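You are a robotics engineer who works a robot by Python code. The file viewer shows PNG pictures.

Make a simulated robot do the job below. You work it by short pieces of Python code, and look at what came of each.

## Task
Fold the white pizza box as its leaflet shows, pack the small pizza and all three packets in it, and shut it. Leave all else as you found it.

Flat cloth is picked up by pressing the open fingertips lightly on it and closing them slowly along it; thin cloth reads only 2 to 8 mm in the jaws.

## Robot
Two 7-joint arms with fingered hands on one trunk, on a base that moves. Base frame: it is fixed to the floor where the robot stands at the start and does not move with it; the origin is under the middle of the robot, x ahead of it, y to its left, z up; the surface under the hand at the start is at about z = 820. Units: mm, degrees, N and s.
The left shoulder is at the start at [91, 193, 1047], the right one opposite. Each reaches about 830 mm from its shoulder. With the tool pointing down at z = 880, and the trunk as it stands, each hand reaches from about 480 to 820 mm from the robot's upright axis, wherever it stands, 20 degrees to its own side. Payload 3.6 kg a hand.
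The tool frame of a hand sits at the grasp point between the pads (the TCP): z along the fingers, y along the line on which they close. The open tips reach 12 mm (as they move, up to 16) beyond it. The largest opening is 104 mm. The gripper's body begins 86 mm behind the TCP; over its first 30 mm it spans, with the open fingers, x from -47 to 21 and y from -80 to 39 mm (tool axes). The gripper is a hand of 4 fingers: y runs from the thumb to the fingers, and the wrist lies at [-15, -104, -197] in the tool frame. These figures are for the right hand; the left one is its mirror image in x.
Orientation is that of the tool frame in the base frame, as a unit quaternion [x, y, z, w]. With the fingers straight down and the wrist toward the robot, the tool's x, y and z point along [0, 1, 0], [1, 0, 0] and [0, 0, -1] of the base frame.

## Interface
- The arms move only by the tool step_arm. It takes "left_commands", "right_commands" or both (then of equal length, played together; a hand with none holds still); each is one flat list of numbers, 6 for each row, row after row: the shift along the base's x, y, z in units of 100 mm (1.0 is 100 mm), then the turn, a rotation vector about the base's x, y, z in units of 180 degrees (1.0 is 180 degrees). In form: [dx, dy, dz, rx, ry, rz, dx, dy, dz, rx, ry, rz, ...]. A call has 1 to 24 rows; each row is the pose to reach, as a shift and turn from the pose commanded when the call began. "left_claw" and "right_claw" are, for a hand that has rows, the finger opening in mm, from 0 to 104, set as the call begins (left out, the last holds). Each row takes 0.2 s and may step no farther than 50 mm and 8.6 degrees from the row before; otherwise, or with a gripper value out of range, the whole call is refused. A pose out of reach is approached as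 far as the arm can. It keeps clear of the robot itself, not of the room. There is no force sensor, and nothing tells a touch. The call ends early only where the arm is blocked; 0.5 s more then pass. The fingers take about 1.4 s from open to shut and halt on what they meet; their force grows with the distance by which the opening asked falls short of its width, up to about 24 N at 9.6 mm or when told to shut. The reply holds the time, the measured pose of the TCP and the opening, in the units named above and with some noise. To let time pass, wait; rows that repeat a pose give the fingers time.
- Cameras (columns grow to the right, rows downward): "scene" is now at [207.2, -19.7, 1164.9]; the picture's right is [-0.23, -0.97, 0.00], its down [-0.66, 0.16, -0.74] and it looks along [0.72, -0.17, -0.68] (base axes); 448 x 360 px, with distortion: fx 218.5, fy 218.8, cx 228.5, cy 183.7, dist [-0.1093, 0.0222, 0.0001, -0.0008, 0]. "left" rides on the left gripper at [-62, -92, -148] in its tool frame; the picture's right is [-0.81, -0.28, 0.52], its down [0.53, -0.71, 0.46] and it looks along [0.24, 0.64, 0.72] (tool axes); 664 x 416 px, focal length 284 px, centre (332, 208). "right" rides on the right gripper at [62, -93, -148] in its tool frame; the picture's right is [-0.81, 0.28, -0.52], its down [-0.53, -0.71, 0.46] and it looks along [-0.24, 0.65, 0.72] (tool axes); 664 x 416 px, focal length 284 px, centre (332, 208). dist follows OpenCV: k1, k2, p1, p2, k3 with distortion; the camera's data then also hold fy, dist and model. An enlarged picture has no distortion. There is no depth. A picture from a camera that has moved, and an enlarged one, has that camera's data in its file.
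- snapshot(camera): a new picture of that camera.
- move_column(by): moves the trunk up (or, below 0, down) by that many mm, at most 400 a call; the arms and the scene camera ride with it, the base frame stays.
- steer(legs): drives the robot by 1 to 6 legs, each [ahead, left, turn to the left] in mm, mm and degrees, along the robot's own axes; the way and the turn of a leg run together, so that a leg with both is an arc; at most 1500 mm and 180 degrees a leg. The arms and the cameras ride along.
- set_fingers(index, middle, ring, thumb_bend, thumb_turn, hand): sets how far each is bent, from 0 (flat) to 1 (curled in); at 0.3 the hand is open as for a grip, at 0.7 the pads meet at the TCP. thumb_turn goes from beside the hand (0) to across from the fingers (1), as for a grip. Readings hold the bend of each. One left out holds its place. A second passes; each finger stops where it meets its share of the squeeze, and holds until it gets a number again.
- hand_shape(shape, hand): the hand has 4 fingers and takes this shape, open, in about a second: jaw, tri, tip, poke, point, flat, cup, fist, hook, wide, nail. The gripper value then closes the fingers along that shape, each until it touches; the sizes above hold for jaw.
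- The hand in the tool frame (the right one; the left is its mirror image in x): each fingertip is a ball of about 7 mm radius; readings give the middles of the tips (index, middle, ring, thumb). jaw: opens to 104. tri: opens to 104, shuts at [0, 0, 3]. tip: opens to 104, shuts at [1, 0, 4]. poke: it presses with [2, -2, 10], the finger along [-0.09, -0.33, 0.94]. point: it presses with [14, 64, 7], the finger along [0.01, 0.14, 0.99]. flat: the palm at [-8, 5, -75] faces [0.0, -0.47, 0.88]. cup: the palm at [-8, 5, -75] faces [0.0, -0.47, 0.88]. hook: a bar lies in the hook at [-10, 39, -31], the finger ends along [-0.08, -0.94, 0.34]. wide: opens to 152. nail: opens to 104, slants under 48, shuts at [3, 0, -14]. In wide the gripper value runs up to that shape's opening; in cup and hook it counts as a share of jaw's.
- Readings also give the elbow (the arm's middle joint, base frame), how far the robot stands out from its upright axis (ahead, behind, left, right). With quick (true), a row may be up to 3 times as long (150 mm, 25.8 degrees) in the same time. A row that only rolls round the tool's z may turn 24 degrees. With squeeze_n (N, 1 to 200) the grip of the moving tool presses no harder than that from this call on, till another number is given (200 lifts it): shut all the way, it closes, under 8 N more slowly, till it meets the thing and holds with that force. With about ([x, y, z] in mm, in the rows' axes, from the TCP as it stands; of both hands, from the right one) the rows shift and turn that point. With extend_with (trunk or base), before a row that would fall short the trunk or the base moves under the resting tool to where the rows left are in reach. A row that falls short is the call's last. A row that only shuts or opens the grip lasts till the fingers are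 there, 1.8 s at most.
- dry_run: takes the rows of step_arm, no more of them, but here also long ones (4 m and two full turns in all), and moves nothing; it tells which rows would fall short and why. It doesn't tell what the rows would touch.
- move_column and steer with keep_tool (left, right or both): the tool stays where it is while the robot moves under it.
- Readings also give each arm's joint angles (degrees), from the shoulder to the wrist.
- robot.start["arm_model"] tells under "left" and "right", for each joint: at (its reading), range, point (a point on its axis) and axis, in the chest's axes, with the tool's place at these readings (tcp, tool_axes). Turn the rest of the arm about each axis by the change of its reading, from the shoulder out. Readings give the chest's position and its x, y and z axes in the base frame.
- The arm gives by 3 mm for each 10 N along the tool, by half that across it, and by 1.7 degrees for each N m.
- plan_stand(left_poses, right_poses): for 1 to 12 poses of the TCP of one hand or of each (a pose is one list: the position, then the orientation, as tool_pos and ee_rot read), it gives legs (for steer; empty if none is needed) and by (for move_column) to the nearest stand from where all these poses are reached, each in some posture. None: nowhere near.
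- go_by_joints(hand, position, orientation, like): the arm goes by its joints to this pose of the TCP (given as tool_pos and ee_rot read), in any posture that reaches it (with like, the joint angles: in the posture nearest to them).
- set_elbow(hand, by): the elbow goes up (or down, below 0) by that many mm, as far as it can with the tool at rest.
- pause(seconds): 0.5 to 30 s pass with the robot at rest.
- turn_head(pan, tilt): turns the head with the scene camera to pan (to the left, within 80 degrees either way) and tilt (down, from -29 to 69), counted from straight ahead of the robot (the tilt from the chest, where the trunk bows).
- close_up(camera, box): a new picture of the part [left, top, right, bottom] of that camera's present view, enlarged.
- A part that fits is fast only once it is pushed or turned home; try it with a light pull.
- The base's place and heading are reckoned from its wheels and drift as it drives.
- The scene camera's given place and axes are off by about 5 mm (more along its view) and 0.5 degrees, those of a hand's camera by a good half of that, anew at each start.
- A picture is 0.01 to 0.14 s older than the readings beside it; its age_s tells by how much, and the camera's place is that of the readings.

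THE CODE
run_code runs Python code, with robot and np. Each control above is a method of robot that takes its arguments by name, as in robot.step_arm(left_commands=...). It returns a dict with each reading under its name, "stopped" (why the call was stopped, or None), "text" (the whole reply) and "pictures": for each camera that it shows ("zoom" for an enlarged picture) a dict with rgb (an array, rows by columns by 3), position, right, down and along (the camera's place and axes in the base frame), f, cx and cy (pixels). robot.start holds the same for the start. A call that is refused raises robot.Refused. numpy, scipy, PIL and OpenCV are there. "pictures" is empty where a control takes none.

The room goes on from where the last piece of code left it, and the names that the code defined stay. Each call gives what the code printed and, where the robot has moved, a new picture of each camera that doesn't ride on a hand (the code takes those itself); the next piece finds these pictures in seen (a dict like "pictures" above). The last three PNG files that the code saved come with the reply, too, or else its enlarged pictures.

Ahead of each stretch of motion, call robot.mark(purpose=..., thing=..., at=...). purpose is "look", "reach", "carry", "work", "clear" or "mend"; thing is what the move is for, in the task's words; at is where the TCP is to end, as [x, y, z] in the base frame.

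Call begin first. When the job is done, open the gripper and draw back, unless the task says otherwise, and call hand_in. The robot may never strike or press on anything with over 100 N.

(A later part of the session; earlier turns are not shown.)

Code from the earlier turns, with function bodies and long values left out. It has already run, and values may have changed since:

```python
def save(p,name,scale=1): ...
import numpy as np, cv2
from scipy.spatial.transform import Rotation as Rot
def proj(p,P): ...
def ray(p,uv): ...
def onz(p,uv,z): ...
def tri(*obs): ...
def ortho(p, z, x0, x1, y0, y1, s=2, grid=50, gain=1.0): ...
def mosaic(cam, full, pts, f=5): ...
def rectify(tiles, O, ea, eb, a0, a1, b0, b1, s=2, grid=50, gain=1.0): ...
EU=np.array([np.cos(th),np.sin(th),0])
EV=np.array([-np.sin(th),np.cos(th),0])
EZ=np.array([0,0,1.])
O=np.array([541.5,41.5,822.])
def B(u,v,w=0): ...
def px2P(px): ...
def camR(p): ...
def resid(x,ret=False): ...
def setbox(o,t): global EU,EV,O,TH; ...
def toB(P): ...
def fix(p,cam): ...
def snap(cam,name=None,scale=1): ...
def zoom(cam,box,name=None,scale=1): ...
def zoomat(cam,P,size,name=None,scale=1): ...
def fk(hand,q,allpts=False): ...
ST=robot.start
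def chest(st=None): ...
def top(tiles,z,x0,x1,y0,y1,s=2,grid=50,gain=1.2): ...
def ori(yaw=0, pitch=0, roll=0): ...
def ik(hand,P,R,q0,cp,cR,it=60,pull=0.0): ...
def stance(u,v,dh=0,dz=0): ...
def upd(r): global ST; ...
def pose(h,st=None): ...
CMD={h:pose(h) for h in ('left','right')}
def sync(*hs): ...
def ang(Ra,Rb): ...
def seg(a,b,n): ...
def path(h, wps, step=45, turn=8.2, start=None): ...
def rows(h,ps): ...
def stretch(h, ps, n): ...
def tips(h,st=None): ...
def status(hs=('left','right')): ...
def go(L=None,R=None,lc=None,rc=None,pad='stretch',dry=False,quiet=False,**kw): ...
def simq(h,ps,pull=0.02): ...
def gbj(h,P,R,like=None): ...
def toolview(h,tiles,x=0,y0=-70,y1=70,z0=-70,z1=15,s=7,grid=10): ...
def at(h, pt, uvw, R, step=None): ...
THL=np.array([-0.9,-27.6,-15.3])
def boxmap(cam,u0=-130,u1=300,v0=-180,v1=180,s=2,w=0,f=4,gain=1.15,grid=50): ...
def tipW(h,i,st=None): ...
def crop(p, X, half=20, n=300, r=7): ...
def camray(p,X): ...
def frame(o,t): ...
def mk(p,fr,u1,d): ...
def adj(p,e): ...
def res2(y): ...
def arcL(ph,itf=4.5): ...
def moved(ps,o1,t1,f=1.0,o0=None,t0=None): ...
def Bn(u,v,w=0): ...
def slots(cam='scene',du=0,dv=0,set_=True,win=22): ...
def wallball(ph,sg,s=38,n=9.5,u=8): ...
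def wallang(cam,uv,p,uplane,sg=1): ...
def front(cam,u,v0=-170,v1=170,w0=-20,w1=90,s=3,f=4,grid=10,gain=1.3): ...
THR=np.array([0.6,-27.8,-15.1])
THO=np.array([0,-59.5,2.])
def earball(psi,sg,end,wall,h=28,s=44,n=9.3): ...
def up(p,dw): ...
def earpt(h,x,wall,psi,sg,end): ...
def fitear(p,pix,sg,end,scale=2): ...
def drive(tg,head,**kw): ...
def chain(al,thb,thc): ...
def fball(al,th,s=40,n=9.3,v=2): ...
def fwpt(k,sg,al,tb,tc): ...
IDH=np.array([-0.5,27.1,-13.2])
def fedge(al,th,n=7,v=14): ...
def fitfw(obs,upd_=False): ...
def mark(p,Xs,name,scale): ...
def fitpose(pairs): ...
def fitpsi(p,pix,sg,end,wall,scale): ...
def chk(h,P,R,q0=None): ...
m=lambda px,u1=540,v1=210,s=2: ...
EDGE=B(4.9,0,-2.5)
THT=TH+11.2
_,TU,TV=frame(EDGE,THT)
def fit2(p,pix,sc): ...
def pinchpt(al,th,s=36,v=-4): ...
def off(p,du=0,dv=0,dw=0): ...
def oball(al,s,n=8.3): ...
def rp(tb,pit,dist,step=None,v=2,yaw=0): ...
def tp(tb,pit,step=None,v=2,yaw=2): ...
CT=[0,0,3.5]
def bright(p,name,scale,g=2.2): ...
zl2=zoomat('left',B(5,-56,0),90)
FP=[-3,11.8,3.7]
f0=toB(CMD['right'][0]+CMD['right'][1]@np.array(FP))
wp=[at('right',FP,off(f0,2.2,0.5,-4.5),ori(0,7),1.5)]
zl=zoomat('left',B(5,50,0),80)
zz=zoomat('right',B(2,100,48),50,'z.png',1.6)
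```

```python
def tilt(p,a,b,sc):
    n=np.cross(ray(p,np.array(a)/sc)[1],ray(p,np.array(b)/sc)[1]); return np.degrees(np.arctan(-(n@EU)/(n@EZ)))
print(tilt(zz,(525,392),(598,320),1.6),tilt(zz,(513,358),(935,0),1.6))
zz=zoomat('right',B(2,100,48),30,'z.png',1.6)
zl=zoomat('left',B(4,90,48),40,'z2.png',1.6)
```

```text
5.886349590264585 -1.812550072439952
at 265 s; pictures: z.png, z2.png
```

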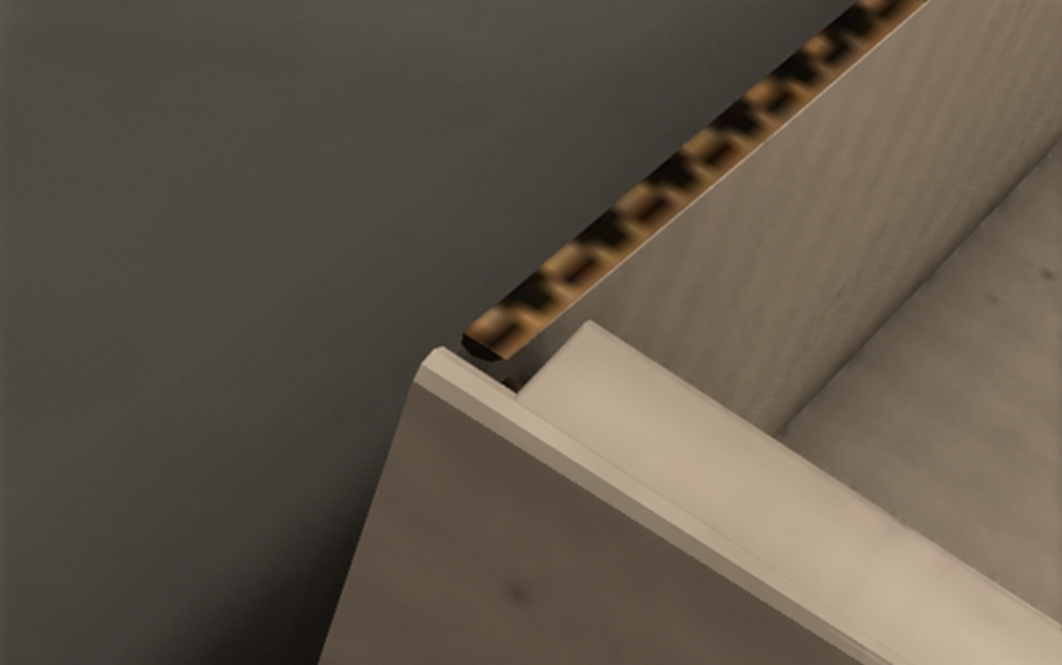

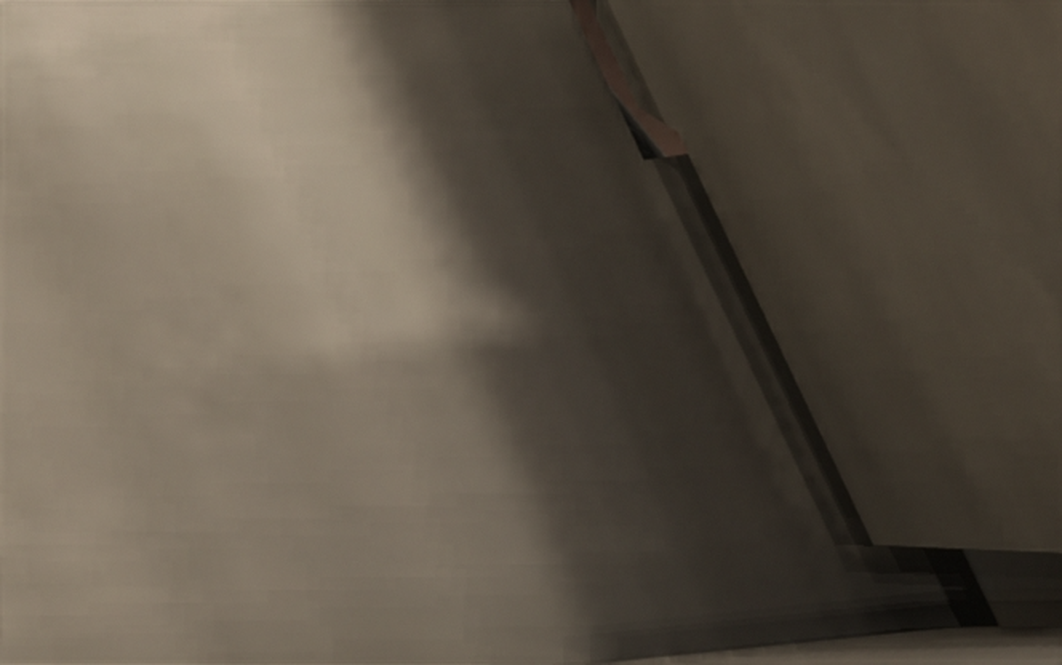

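```python
P,R=CMD['right']
go(R=path('right',[(P+3*EU+2.5*EZ,R,1.2)]),rc=18); print(ST['right_bend'],ST['right_fingertips']); status(['left'])
zl=zoomat('left',B(5,50,0),80); bright(zl,'z2.png',1.6)
zz=zoomat('right',B(2,100,48),50,'z.png',1.6); pl=snap('left','l.png',1.6)
```

```text
["right joints allow a turn about the tool's z of: [50.0, -190.0]"]
right tcp [ 0.6  4.2 10.9] err [-0.2  1.2  0.6] 0.1 w 18.5 q [121.  27. -92. 122.  41. -94.  96.] elb [-126. -302.  202.]
   tips [[17.0, 11.0, 8.7], [17.3, -7.6, 9.2], [17.0, -23.5, 12.2], [-14.7, 4.5, 7.2]]
[0.63, 0.64, 0.64, 0.63, 1.0] [[6.9, 16.0, 4.2], [-11.7, 16.3, 3.7], [-27.6, 16.4, 0.7], [0.3, -15.7, 1.9]]
left tcp [145.1  65.6  21.4] err [-0.  -2.3  6.4] 1.9 w 95.3 q [112.   9. -48.  48.  67. -91. -42.] elb [-117.  225.  168.]
   tips [[163.8, 10.6, 5.2], [156.8, 60.3, 67.7], [171.7, 66.9, 77.4], [127.3, 117.5, 33.6]]
at 267 s; pictures: scene, z2.png, z.png, l.png
```

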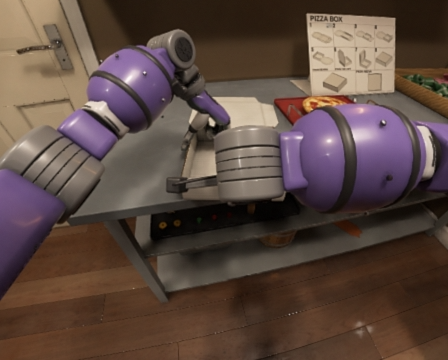

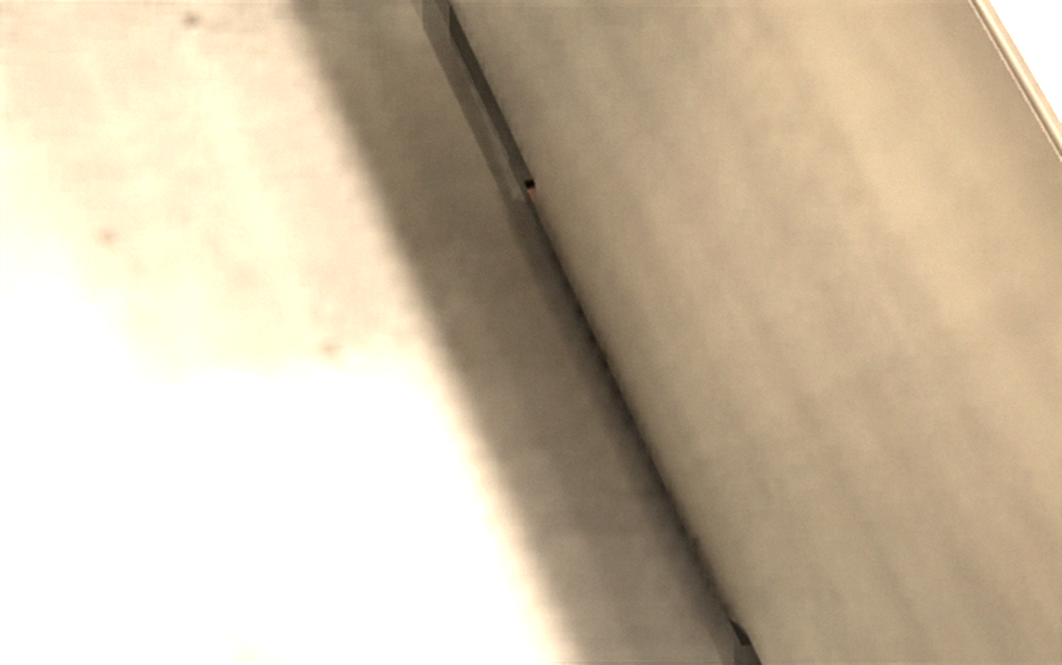

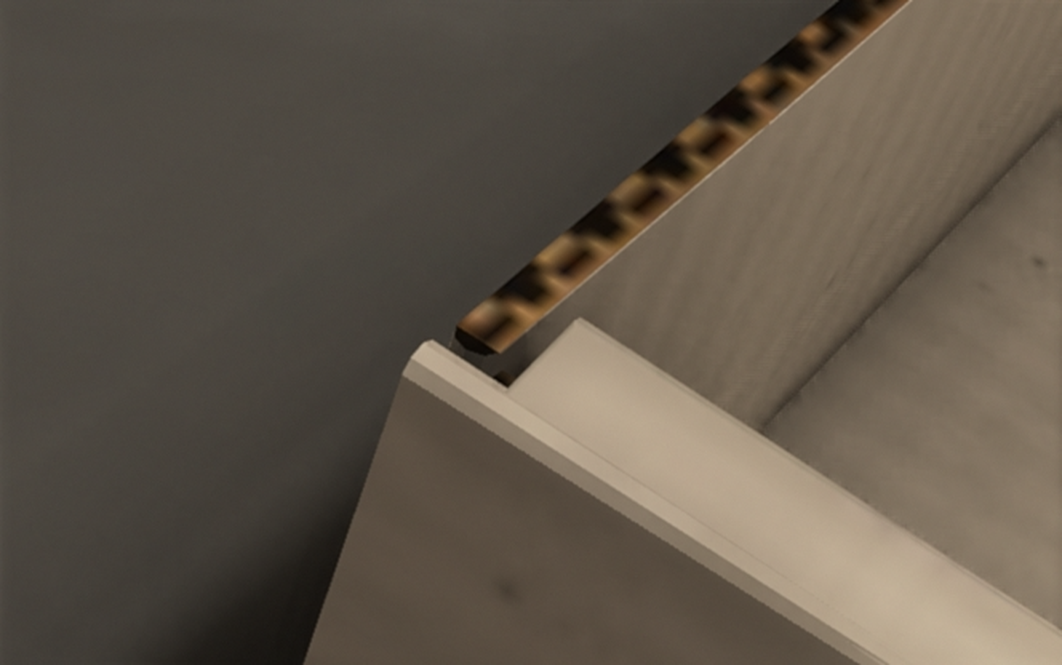

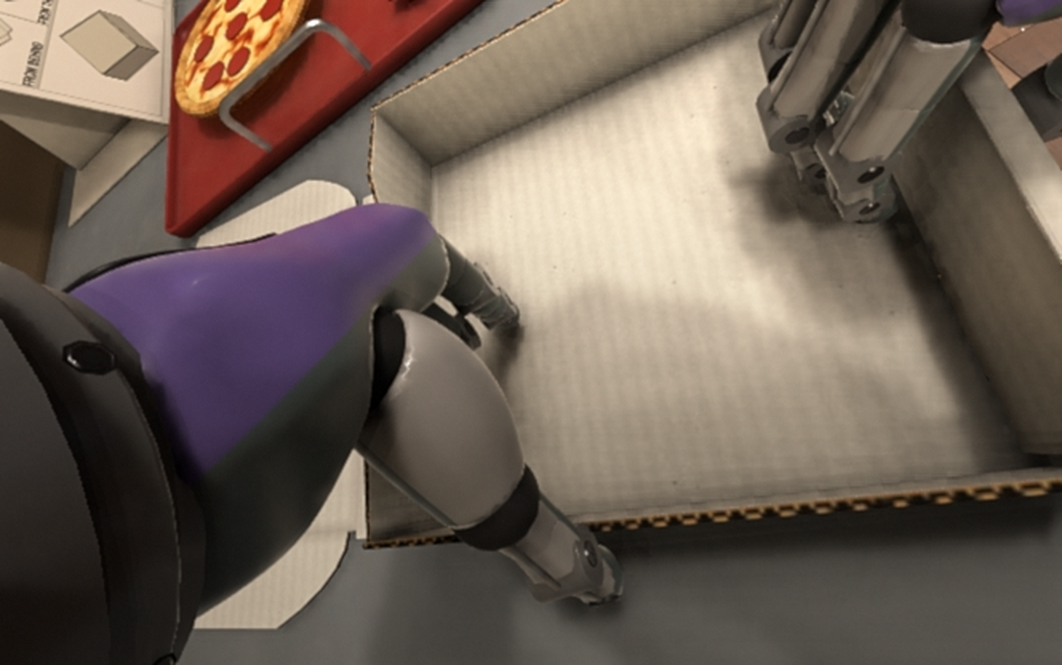

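```python
def T(d,l,w=0): return np.array([EDGE[0],EDGE[1],O[2]])+d*TU+l*TV+w*EZ
def toT(X): X=np.asarray(X,float)-np.array([EDGE[0],EDGE[1],O[2]]); return np.stack([X@TU,X@TV,X[...,2]],-1)
print('EDGE',EDGE,THT,'box',toT(O),TH-THT,'robot',toT(ST['robot x, y, heading'][:2]+[0]),ST['robot x, y, heading'][2]-THT,ST['stands out'],ST['trunk travel left (down, up)'])
p=snap('scene','s.png',2.5)
print('tray left rim',[toT(onz(pl,np.array(uv)/1.6,O[2]+8)).round().tolist() for uv in ((172,232),(300,130),(460,5))])
print('handle',[toT(onz(pl,np.array(uv)/1.6,O[2]+2)).round().tolist() for uv in ((268,148),(368,68))])
print('lid flap',[toT(onz(pl,np.array(uv)/1.6,O[2])).round().tolist() for uv in ((305,181),(200,245))])
```

```text
EDGE [476.94  70.48 819.45] -17.715568066899007 box [-17.11  -0.99   0.  ] -12.795164389242426 robot [-516.9   103.02 -821.95] -11.484431933100993 [716.0, 289.0, 297.0, 363.0] [-274.0, 263.0]
tray left rim [[409.0, -257.0, 8.0], [254.0, -253.0, 8.0], [106.0, -247.0, 8.0]]
handle [[295.0, -273.0, 2.0], [188.0, -270.0, 2.0]]
lid flap [[264.0, -214.0, 0.0], [385.0, -232.0, 0.0]]
at 267 s; pictures: s.png
```

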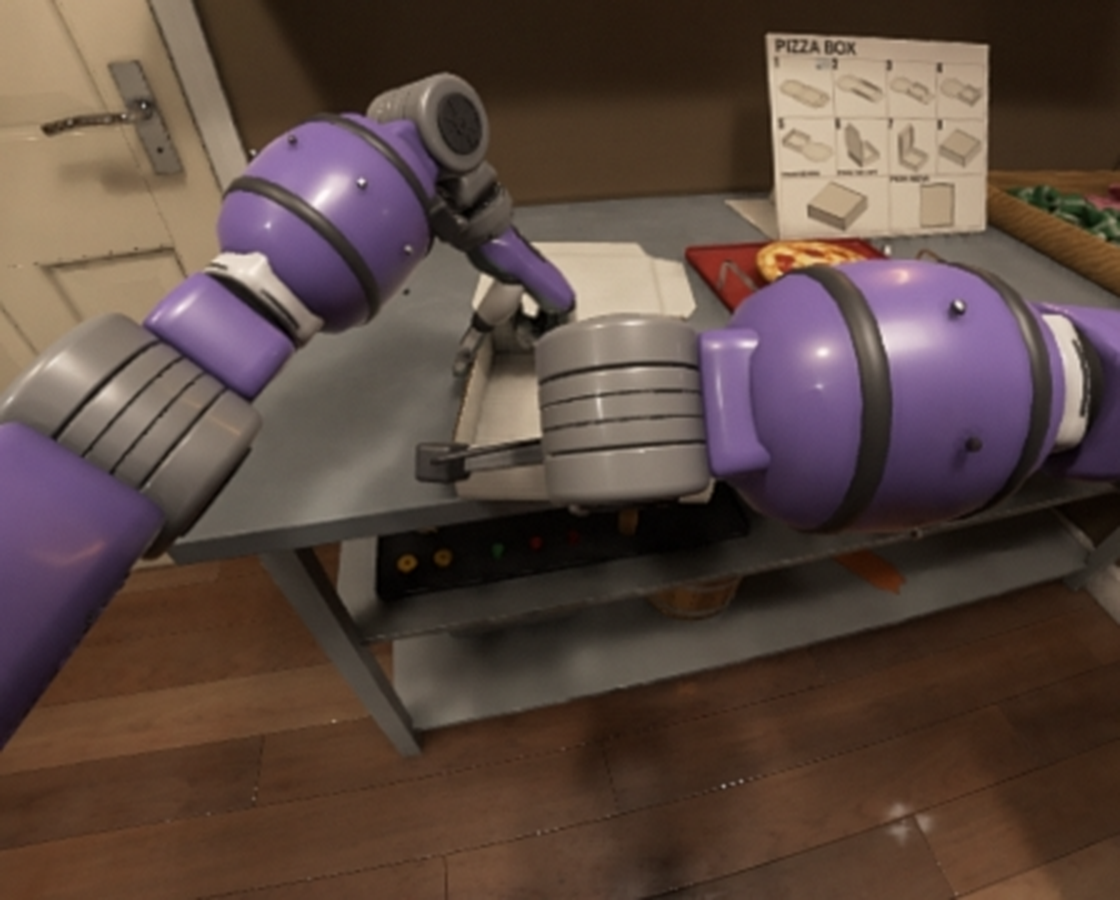

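```python
zc=zoomat('scene',T(0,360,-2.5),250,'z.png',2)
print([toT(onz(p,np.array(uv)/2.5,O[2]-2.5)).round().tolist() for uv in ((172,545),(250,532),(440,505))])
cp0,cR0=chest(); rob0=list(ST['robot x, y, heading'])
def stance(d,l,hd,dz=0):
    X=T(d,l); Rz=Rot.from_euler('z',THT+hd-rob0[2],degrees=True).as_matrix()
    return np.array([X[0],X[1],dz])+Rz@(cp0-np.array([rob0[0],rob0[1],0])),Rz@cR0
def orT(yaw=0,pitch=0,roll=0): return ori(yaw+THT-TH,pitch,roll)
def atT(pt,dlw,R,step=None):
    q=(T(*dlw)-R@np.array(pt,float),R); return q if step is None else q+(step,)
def chkS(h,w,st,q0=None,nm=''):
    q,e,m,el=ik(h,w[0],w[1],ST[h+'_joint angles'] if q0 is None else q0,st[0],st[1],it=100,pull=0.05); print(nm,h,toT(w[0]).round(0),q.round(0),'err',round(e,1),'margin',round(m),'elb',toT(el).round(0)); return q
l0=-126
for st in ((-517,103,-11.5),(-430,190,0),(-470,220,-5)):
    print(st); S=stance(*st)
    chkS('right',atT(CT,(75,l0+3,25),orT(90,0)),S,nm='pinch')
    chkS('right',atT([0,0,0],(75,l0+345,-5),orT(60,0)),S,nm='hold')
    chkS('left',atT(IDH,(205,l0+425,6),orT(0,-28)),S,nm='far')
    chkS('left',atT(THL,(75,l0+500,-10),orT(-90,28)),S,nm='front')
    chkS('left',atT(THL,(-55,l0+420,-10),orT(-10,15)),S,nm='near')
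```

```text
[[-2.0, 335.0, -2.0], [-0.0, 271.0, -2.0], [-2.0, 116.0, -2.0]]
(-517, 103, -11.5)
pinch right [  75. -123.   28.] [119.  24. -71.  48. 111. -89. -77.] err 0.0 margin 26 elb [-197. -255.  197.]
hold right [ 75. 219.  -5.] [116.  -7. -81.  60.  82. -57.  -7.] err 0.0 margin 16 elb [-156.  -95.  179.]
far left [175. 300.   7.] [113.  37. -59.  52.  64. -93.  21.] err 0.0 margin 22 elb [-100.  392.  182.]
front left [ 76. 342. -11.] [ 76.  53. -18.  59. 117. -96. -84.] err 0.0 margin 19 elb [-195.  489.   94.]
near left [-25. 290. -18.] [ 11.  84.   6. 144.  23. -60.  73.] err 12.6 margin 0 elb [-312.  581.  186.]
(-430, 190, 0)
pinch right [  75. -123.   28.] [114.  67. -74.  83. 121. -85. -75.] err 0.0 margin 30 elb [-195. -274.  203.]
hold right [ 75. 219.  -5.] [115.  34. -84. 109.  72. -58.  17.] err 0.0 margin 35 elb [ -70. -148.  179.]
far left [175. 300.   7.] [116.  25. -72.  72.  71. -94.  44.] err 0.0 margin 21 elb [-47. 493. 184.]
front left [ 76. 342. -11.] [ 70.  43. -23.  90. 111. -82. -66.] err 0.0 margin 33 elb [-182.  591.   44.]
near left [-25. 290. -18.] [ 62.  45. -51. 144.   8. -98.  59.] err 104.2 margin 0 elb [-218.  592.   19.]
(-470, 220, -5)
pinch right [  75. -123.   28.] [117.  50. -73.  60. 117. -93. -84.] err 0.0 margin 22 elb [-198. -215.  200.]
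hold right [ 75. 219.  -5.] [116.  28. -83.  96.  80. -57.   3.] err 0.0 margin 48 elb [-124. -120.  178.]
far left [175. 300.   7.] [116.  22. -68.  61.  67. -94.  39.] err 0.0 margin 21 elb [-60. 477. 183.]
front left [ 76. 342. -11.] [ 72.  42. -22.  85. 109. -82. -66.] err 0.0 margin 33 elb [-182.  595.   46.]
near left [-25. 290. -18.] [ 66.  43. -51. 144.   9. -99.  61.] err 43.0 margin 0 elb [-205.  591.   23.]
at 267 s; pictures: z.png
```

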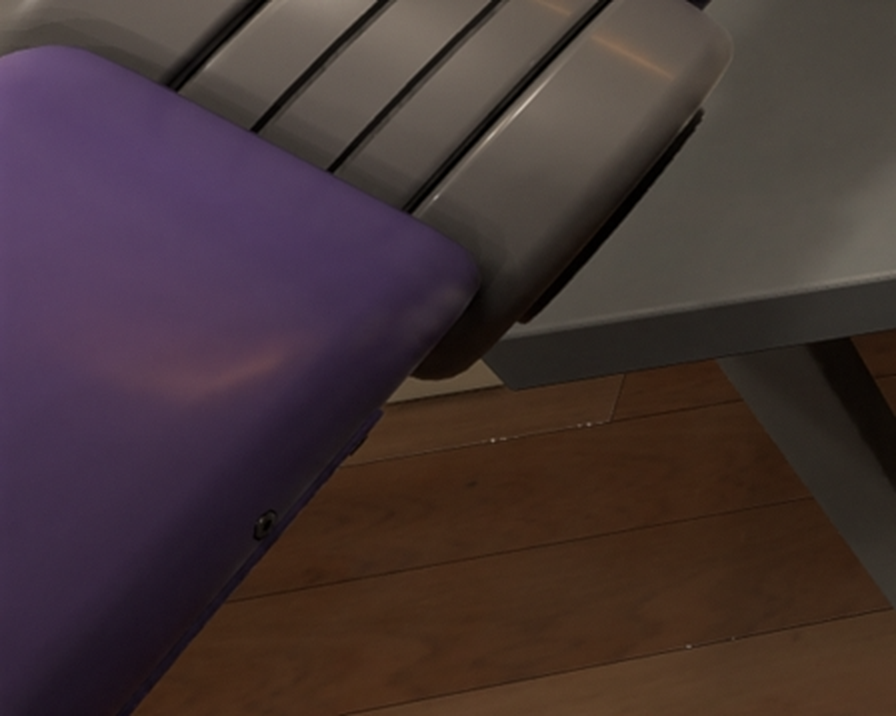

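```python
print([toT(onz(zc,np.array(uv)/2,O[2]+w)).round().tolist() for uv,w in (((497,338),-2.5),((510,388),-32),((510,388),-40))])
S=(cp0,cR0); l0=-146
def orZY(z,y):
    z=np.array(z,float); z/=np.linalg.norm(z); y=np.array(y,float); y-=z*(y@z); y/=np.linalg.norm(y); M=np.stack([TU,TV,EZ],1); return M@np.stack([np.cross(y,z),y,z],1)
for yaw,pit in ((-30,15),(-45,20),(-20,5),(0,5),(-60,25)):
    chkS('left',atT(THL,(-55,l0+380,-10),orT(yaw,pit)),S,nm='near %d %d'%(yaw,pit))
chkS('right',atT(THR,(-55,l0+380,-10),orT(10,25)),S,nm='nearR')
for z,y in (((1,0,0),(0,1,0)),((1,-0.3,0),(0.3,1,0)),((1,0,-0.3),(0,1,0)),((1,0,0),(0,1,-0.4))):
  for pt in ((-8,l0+255,-12),(-8,l0+222,65)):
    chkS('left',atT(THO,pt,orZY(z,y)),S,nm='pin',q0=[40,20,-30,110,0,0,0])
```

```text
[[-0.0, 336.0, -2.0], [2.0, 347.0, -32.0], [9.0, 353.0, -40.0]]
near -30 15 left [-28. 219. -18.] [ 38.  69. -14. 142.  36. -58.  42.] err 0.0 margin 2 elb [-298.  556.  107.]
near -45 20 left [-32. 213. -15.] [ 25.  70.  -1. 138.  54. -41.  17.] err 0.0 margin 6 elb [-321.  564.  110.]
near -20 5 left [-28. 225. -23.] [ 60.  67. -31. 140.  40. -76.  51.] err 0.0 margin 4 elb [-255.  538.  109.]
near 0 5 left [-26. 235. -23.] [ 71.  63. -44. 142.  31. -93.  73.] err 0.0 margin 2 elb [-229.  521.  106.]
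near -60 25 left [-38. 207. -12.] [ 23.  65.   4. 130.  85. -40. -22.] err 0.0 margin 14 elb [-332.  557.   89.]
nearR right [-24. 239. -12.] [105.  -6. -94. 106.   8. -92.  87.] err 0.0 margin 17 elb [-172.  -95.  115.]
pin left [-10. 168. -12.] [ 26.  -4. -31. 114.  85.  77. -18.] err 0.0 margin 19 elb [-423.  248.  -87.]
pin left [-10. 136.  65.] [ 35.  -8. -38. 119.  86.  84. -33.] err 0.0 margin 15 elb [-384.  218.  -84.]
pin left [  7. 167. -12.] [ 20.   0. -24. 122.  96.  55. -21.] err 0.0 margin 22 elb [-448.  280.  -84.]
pin left [  7. 134.  65.] [  8. -23.  -5. 130.  52.   2. -14.] err 161.3 margin 0 elb [-517.  179.  -44.]
pin left [-10. 168. -11.] [ 29.  -7. -32. 122.  98.  84. -42.] err 0.0 margin 16 elb [-411.  229.  -85.]
pin left [-10. 135.  66.] [ 39. -13. -38. 125.  95.  93. -56.] err 0.0 margin 10 elb [-365.  186.  -75.]
pin left [-10. 164. -34.] [ 26.  -5. -32. 116.  98.  80.  -7.] err 0.0 margin 18 elb [-421.  241.  -86.]
pin left [-10. 131.  43.] [ 35. -10. -38. 121.  97.  89. -20.] err 0.0 margin 13 elb [-384.  203.  -81.]
at 267 s; pictures: none, as the robot has not moved
```

```python
PL,RL=CMD['left']
wl=[(PL+12*EZ+2*EV,RL,8),(PL+85*EZ+15*EV,RL,30)]
wr=[at('right',CT,(0.8,4,22),ori(-0.5,0),4)]
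robot.mark(purpose='reach',thing='front wall of the pizza box',at=wr[-1][0].tolist())
go(L=path('left',wl),R=path('right',wr),quiet=True)
go(R=[CMD['right']],rc=0); status(['left'])
z=zoomat('scene',B(100,0,20),330,'z.png',2.4); pl=snap('left','l.png',1.6)
```

```text
["left joints allow a turn about the tool's z of: [10.0, -140.0]", "right joints allow a turn about the tool's z of: [90.0, -220.0]"]
["right joints allow a turn about the tool's z of: [90.0, -220.0]"]
right tcp [-2.3  4.3 25.1] err [-3.1  0.3 -0.4] 0.1 w 5.3 q [122.  26. -87. 118.  51. -94.  91.] elb [-121. -301.  211.]
   tips [[7.5, 10.0, 20.7], [7.5, -5.3, 22.5], [7.7, -22.9, 25.1], [-11.0, 4.7, 21.9]]
left tcp [146.9  82.7  99.6] err [ 1.8 -0.3 -0.4] 0.2 w 103.9 q [121.   8. -46.  44.  68. -99. -42.] elb [-108.  220.  217.]
   tips [[165.2, 30.0, 82.2], [159.2, 76.3, 145.6], [174.1, 82.8, 155.3], [127.7, 137.2, 114.3]]
at 271 s; pictures: scene, z.png, l.png
```

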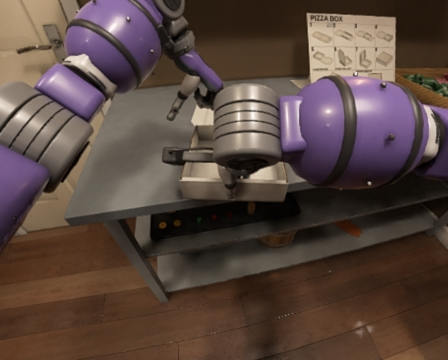

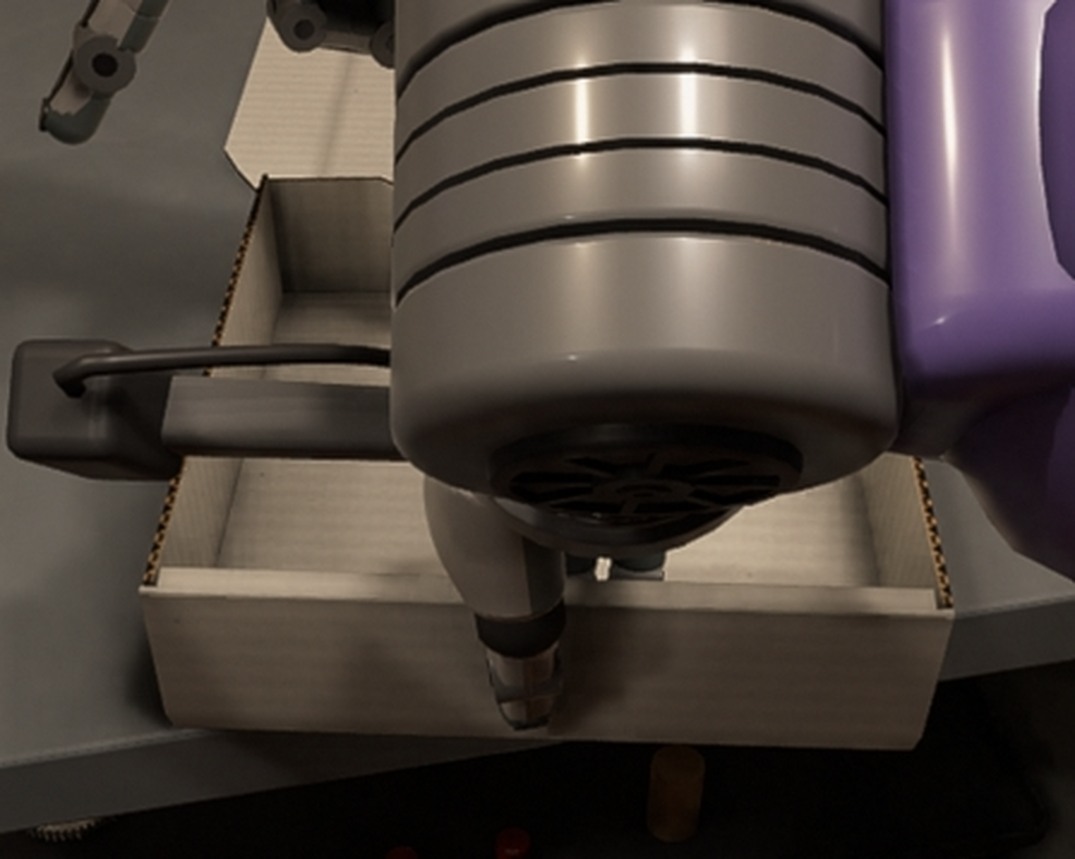

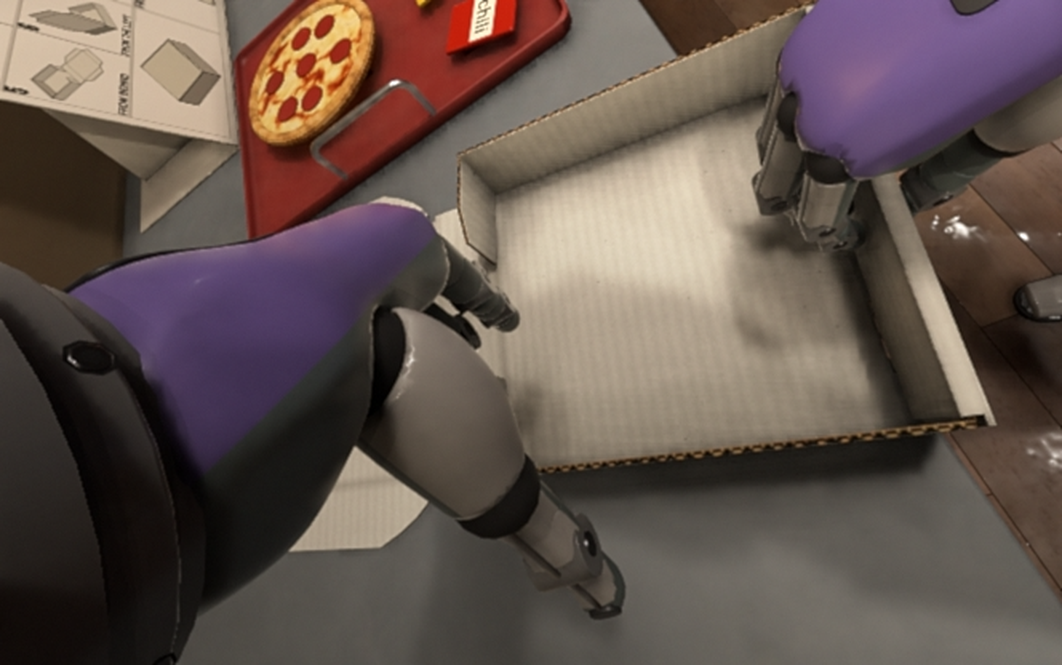

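```python
a,b=[onz(z,np.array(uv)/2.4,O[2]-2.5) for uv in ((170,725),(915,750))]
dv=a-b; th=np.degrees(np.arctan2(dv[1],dv[0]))-90; print('turn',th-TH,toB((a+b)/2))
o=(a+b)/2; o[2]=O[2]; setbox(o,th); setbox(B(1.0,0),th); print(toB(pose('right')[0]),toT(O),TH-THT)
PR,RR=CMD['right']; g0=toB(PR); 
def boxT(d,l,ang_): 
    t=np.radians(THT+ang_); return T(d,l),np.array([np.cos(t),np.sin(t),0]),np.array([-np.sin(t),np.cos(t),0])
def carry(d1,l1,a1,n,lift=4,lag=0.35):
    P,R=CMD['right']; g=toB(P); d0,l0_=toT(O)[:2]; a0=TH-THT; out=[]
    for i in range(1,n+1):
        t=i/n; s=t*t*(3-2*t)*0.6+0.4*t; s2=np.clip((t-lag)/(1-lag),0,1) if lag>=0 else np.clip(t/(1+lag),0,1); s2=s2*s2*(3-2*s2)
        a=a0+(a1-a0)*s; o,eu,ev=boxT(d0+(d1-d0)*s,l0_+(l1-l0_)*s2,a)
        out.append((o+g[0]*eu+g[1]*ev+(g[2]+lift*min(1,3*t))*EZ,Rot.from_euler('z',a-a0,degrees=True).as_matrix()@R))
    return out
pr_=carry(75,-146,90,20,lag=0.25)
wl=[atT(IDH,(215,190,125),orT(-40,-22),25),atT(IDH,(250,280,70),orT(0,-28),25)]
go(L=path('left',wl),R=pr_,dry=True);
```

```text
turn -1.6689702901612975 [-3.53 -0.43 -2.5 ]
[ 0.06  4.73 25.15] [-19.68  -0.88   0.  ] -14.464134679403724
20 rows; left hand would fall short: row 19, 20 (row 19: the arm is stretched; short by 11.0 mm and 5.0 degrees; no clear posture reaches the last pose from here; it does with the base 100.0 mm ahead and 0.0 to the left; it does with the tool turned by [-5.0, -14.0, 0.0] degrees about the base axes; with extend_with the robot looks for a place from which the rows are in reach)
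left fingertips at the last pose, as now bent (base frame): [[820.0, 254.0, 864.0], [793.0, 273.0, 936.0], [798.0, 288.0, 946.0], [721.0, 286.0, 919.0]]
right fingertips at the last pose, as now bent (base frame): [[496.0, -75.0, 848.0], [512.0, -80.0, 849.0], [528.0, -85.0, 852.0], [497.0, -95.0, 849.0]]
at 271 s; pictures: scene
```

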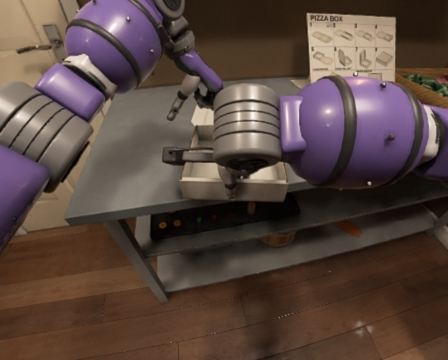

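```python
pr_=carry(60,-146,90,20,lag=0.25)
wl=[atT(IDH,(205,190,120),orT(-40,-22),25),atT(IDH,(222,275,55),orT(-8,-26),25)]
r=go(L=path('left',wl),R=pr_,dry=True)
if 'every row' in r['text']:
    robot.mark(purpose='carry',thing='pizza box',at=pr_[-1][0].tolist())
    go(L=path('left',wl),R=pr_,lc=40,quiet=True)
    o,eu,ev=boxT(60,-146,90); setbox(o,THT+90); status()
    p=snap('scene','s.png',2.5); pl=snap('left','l.png',1.6); pr=snap('right','r.png',1.6)
```

```text
20 rows; every row is in reach
left fingertips at the last pose, as now bent (base frame): [[792.0, 255.0, 850.0], [765.0, 278.0, 921.0], [772.0, 292.0, 931.0], [696.0, 301.0, 901.0]]
right fingertips at the last pose, as now bent (base frame): [[482.0, -71.0, 848.0], [497.0, -75.0, 849.0], [514.0, -80.0, 852.0], [482.0, -91.0, 849.0]]
["left joints allow a turn about the tool's z of: [30.0, -60.0]", "right joints allow a turn about the tool's z of: [230.0, -30.0]"]
left tcp [ 424.7 -131.9   54. ] err [-0.9  0.3 -1. ] 0.4 w 40.5 q [116.  30. -47.  46.  54. -99.   9.] elb [503. 146. 196.]
   tips [[418.6, -160.8, 54.1], [431.5, -151.1, 97.6], [447.2, -151.9, 106.9], [426.4, -113.8, 79.4]]
right tcp [ 2.6  5.6 30.5] err [-0.6  1.1  1. ] 0.2 w 3.3 q [119.  30. -74.  57. 114. -88. -76.] elb [-140.  273.  197.]
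   tips [[11.2, 13.0, 26.6], [12.5, -5.0, 26.4], [11.2, -22.3, 31.5], [-7.0, 3.6, 27.9]]
at 276 s; pictures: scene, s.png, l.png, r.png
```

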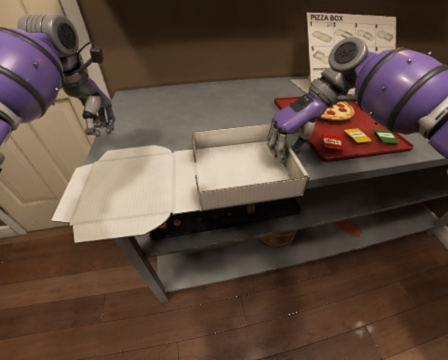

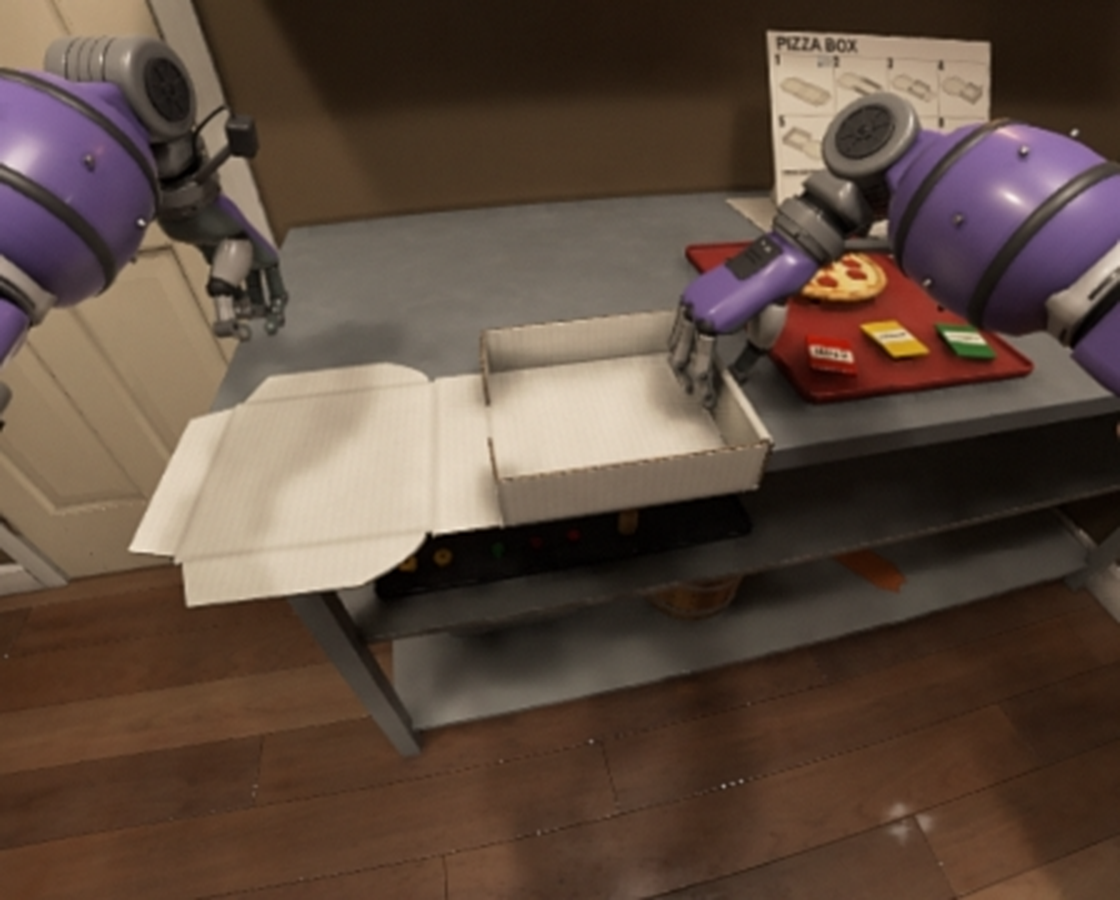

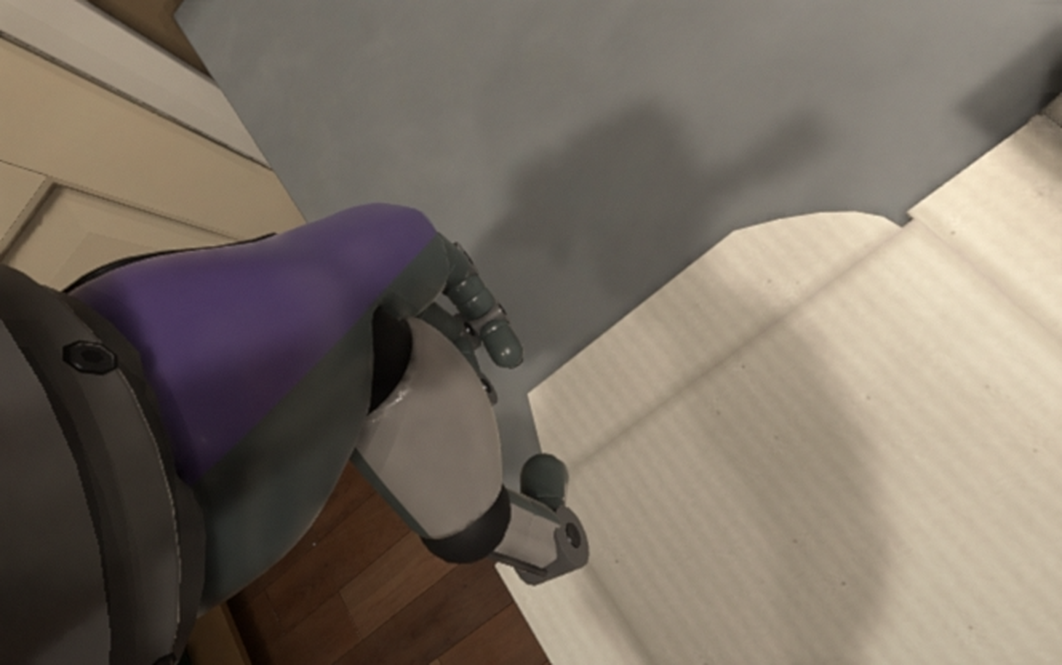

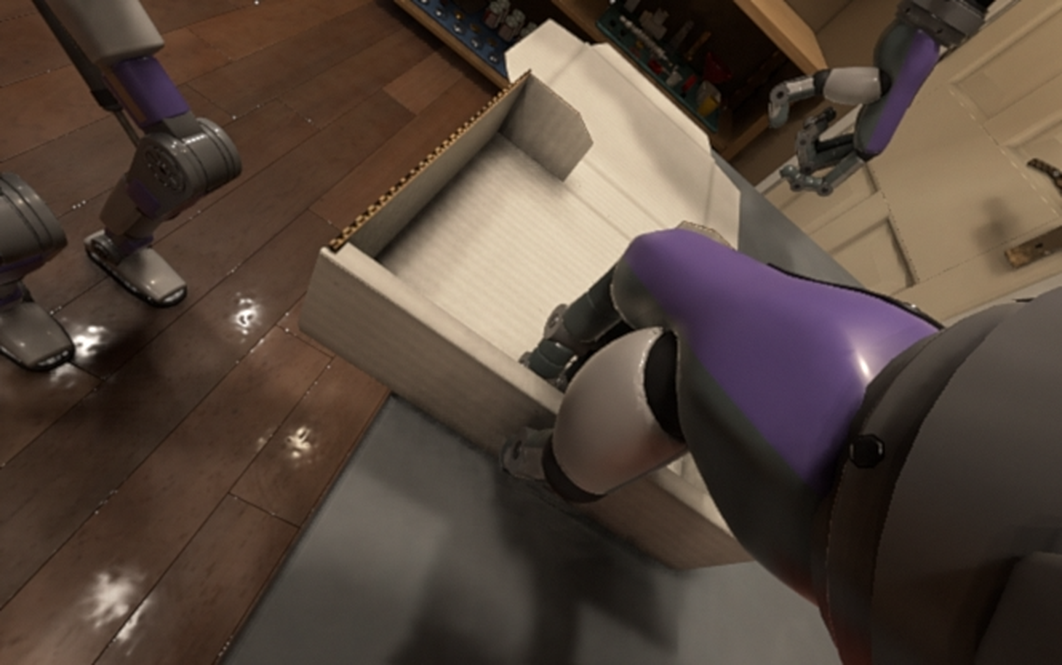

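```python
im=boxmap('scene',-30,540,-170,170,2,0,3,1.1); im.save('m.png')
print([toB(onz(pl,np.array(uv)/1.6,O[2])).round(1).tolist() for uv in ((528,396),(733,231),(905,225),(908,211),(600,455))])
```

```text
[[439.6, -154.0, 0.0], [312.7, -150.9, 0.0], [265.2, -106.5, 0.0], [260.4, -110.2, 0.0], [427.8, -108.8, 0.0]]
at 276 s; pictures: m.png
```

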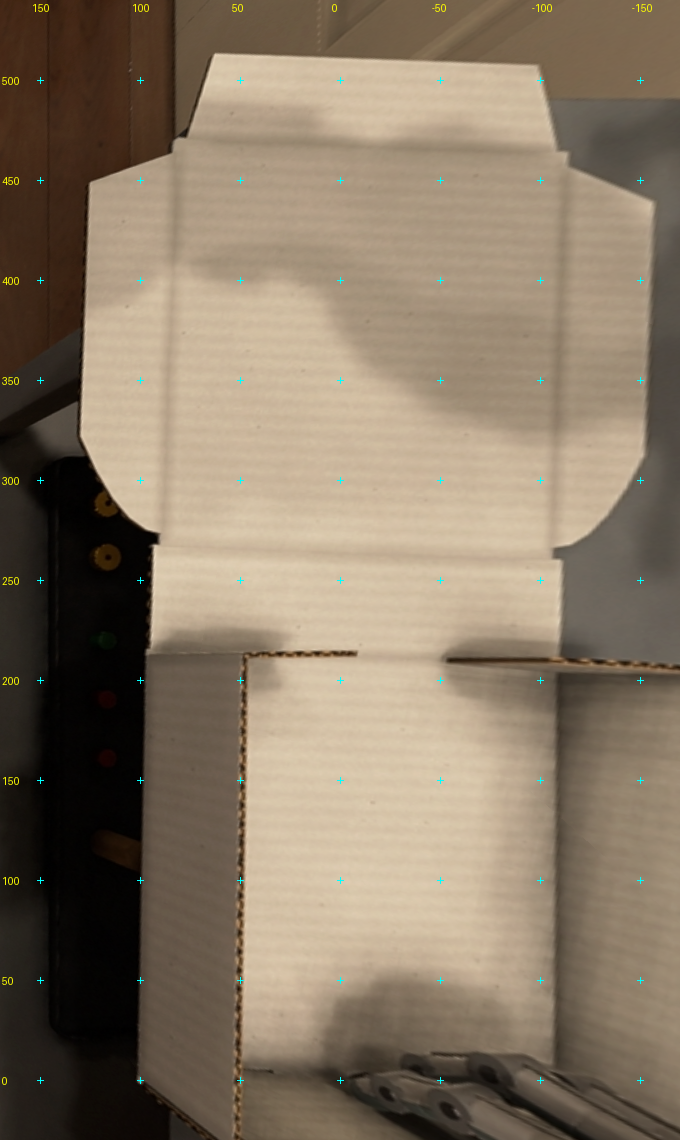

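```python
fitpose([((445,140.5),(449,125.5)),((445,-140.5),(439.5,-156)),((511.5,81),(513,63)),((511.5,-81),(507.5,-99)),((264,103),(267,94)),((264,-103),(260,-110.5)),((445,-140.5),(439.6,-154))])
PR,RR=CMD['right']; RFLAT=(PR-4*EZ,RR)
def rolled(a,dz=0):
    Q=Rot.from_rotvec(-TV*np.radians(a)).as_matrix(); c=T(0,0,-2.5); return (c+Q@(RFLAT[0]-c)+dz*EZ,Q@RFLAT[1])
print(toT(rolled(7)[0]),toT(RFLAT[0]))
def orB(yawT,pitch,roll=0): return orT(yawT,pitch,roll)
wl=[at('left',IDH,(410,-156,30),orT(-6,-28),12),at('left',IDH,(410,-156,10),orT(-4,-28),8)]
robot.mark(purpose='reach',thing='side flap of the pizza box lid',at=wl[-1][0].tolist())
go(L=path('left',wl),R=path('right',[rolled(7,1)+(2,)]))
p=snap('scene','s.png',2.5); pl=snap('left','l.png',1.6); pr=zoomat('right',B(410,-130,10),250,'r.png',1.6)
```

```text
shift [-0.5  0.9 -2. ] res [ 0.2 -0.1 -0.3  0.6  0.6  0.6  0.3  0.7  0.   0.4 -0.4 -0.9 -0.4 -1.4]
edge at u -59.1 vs table 88.0
[  51.62 -142.8    32.05] [  55.44 -142.8    25.5 ]
["left joints allow a turn about the tool's z of: [20.0, -40.0]", "right joints allow a turn about the tool's z of: [230.0, -90.0]"]
left tcp [ 410.4 -125.4   10.1] err [-1.1  0.5 -0.9] 0.2 w 40.5 q [115.  24. -48.  36.  52. -94.  11.] elb [467. 155. 191.]
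   tips [[407.5, -154.8, 9.2], [419.2, -145.2, 53.0], [434.9, -144.7, 62.4], [410.1, -108.1, 36.1]]
right tcp [ 3.6  8.9 33.4] err [0.1 1.3 0.4] 0.3 w 3.9 q [118.  37. -75.  69. 114. -80. -75.] elb [-176.  291.  196.]
   tips [[12.5, 17.3, 29.8], [13.9, -1.8, 30.7], [11.7, -18.9, 38.7], [-5.9, 6.2, 31.0]]
at 277 s; pictures: scene, s.png, l.png, r.png
```

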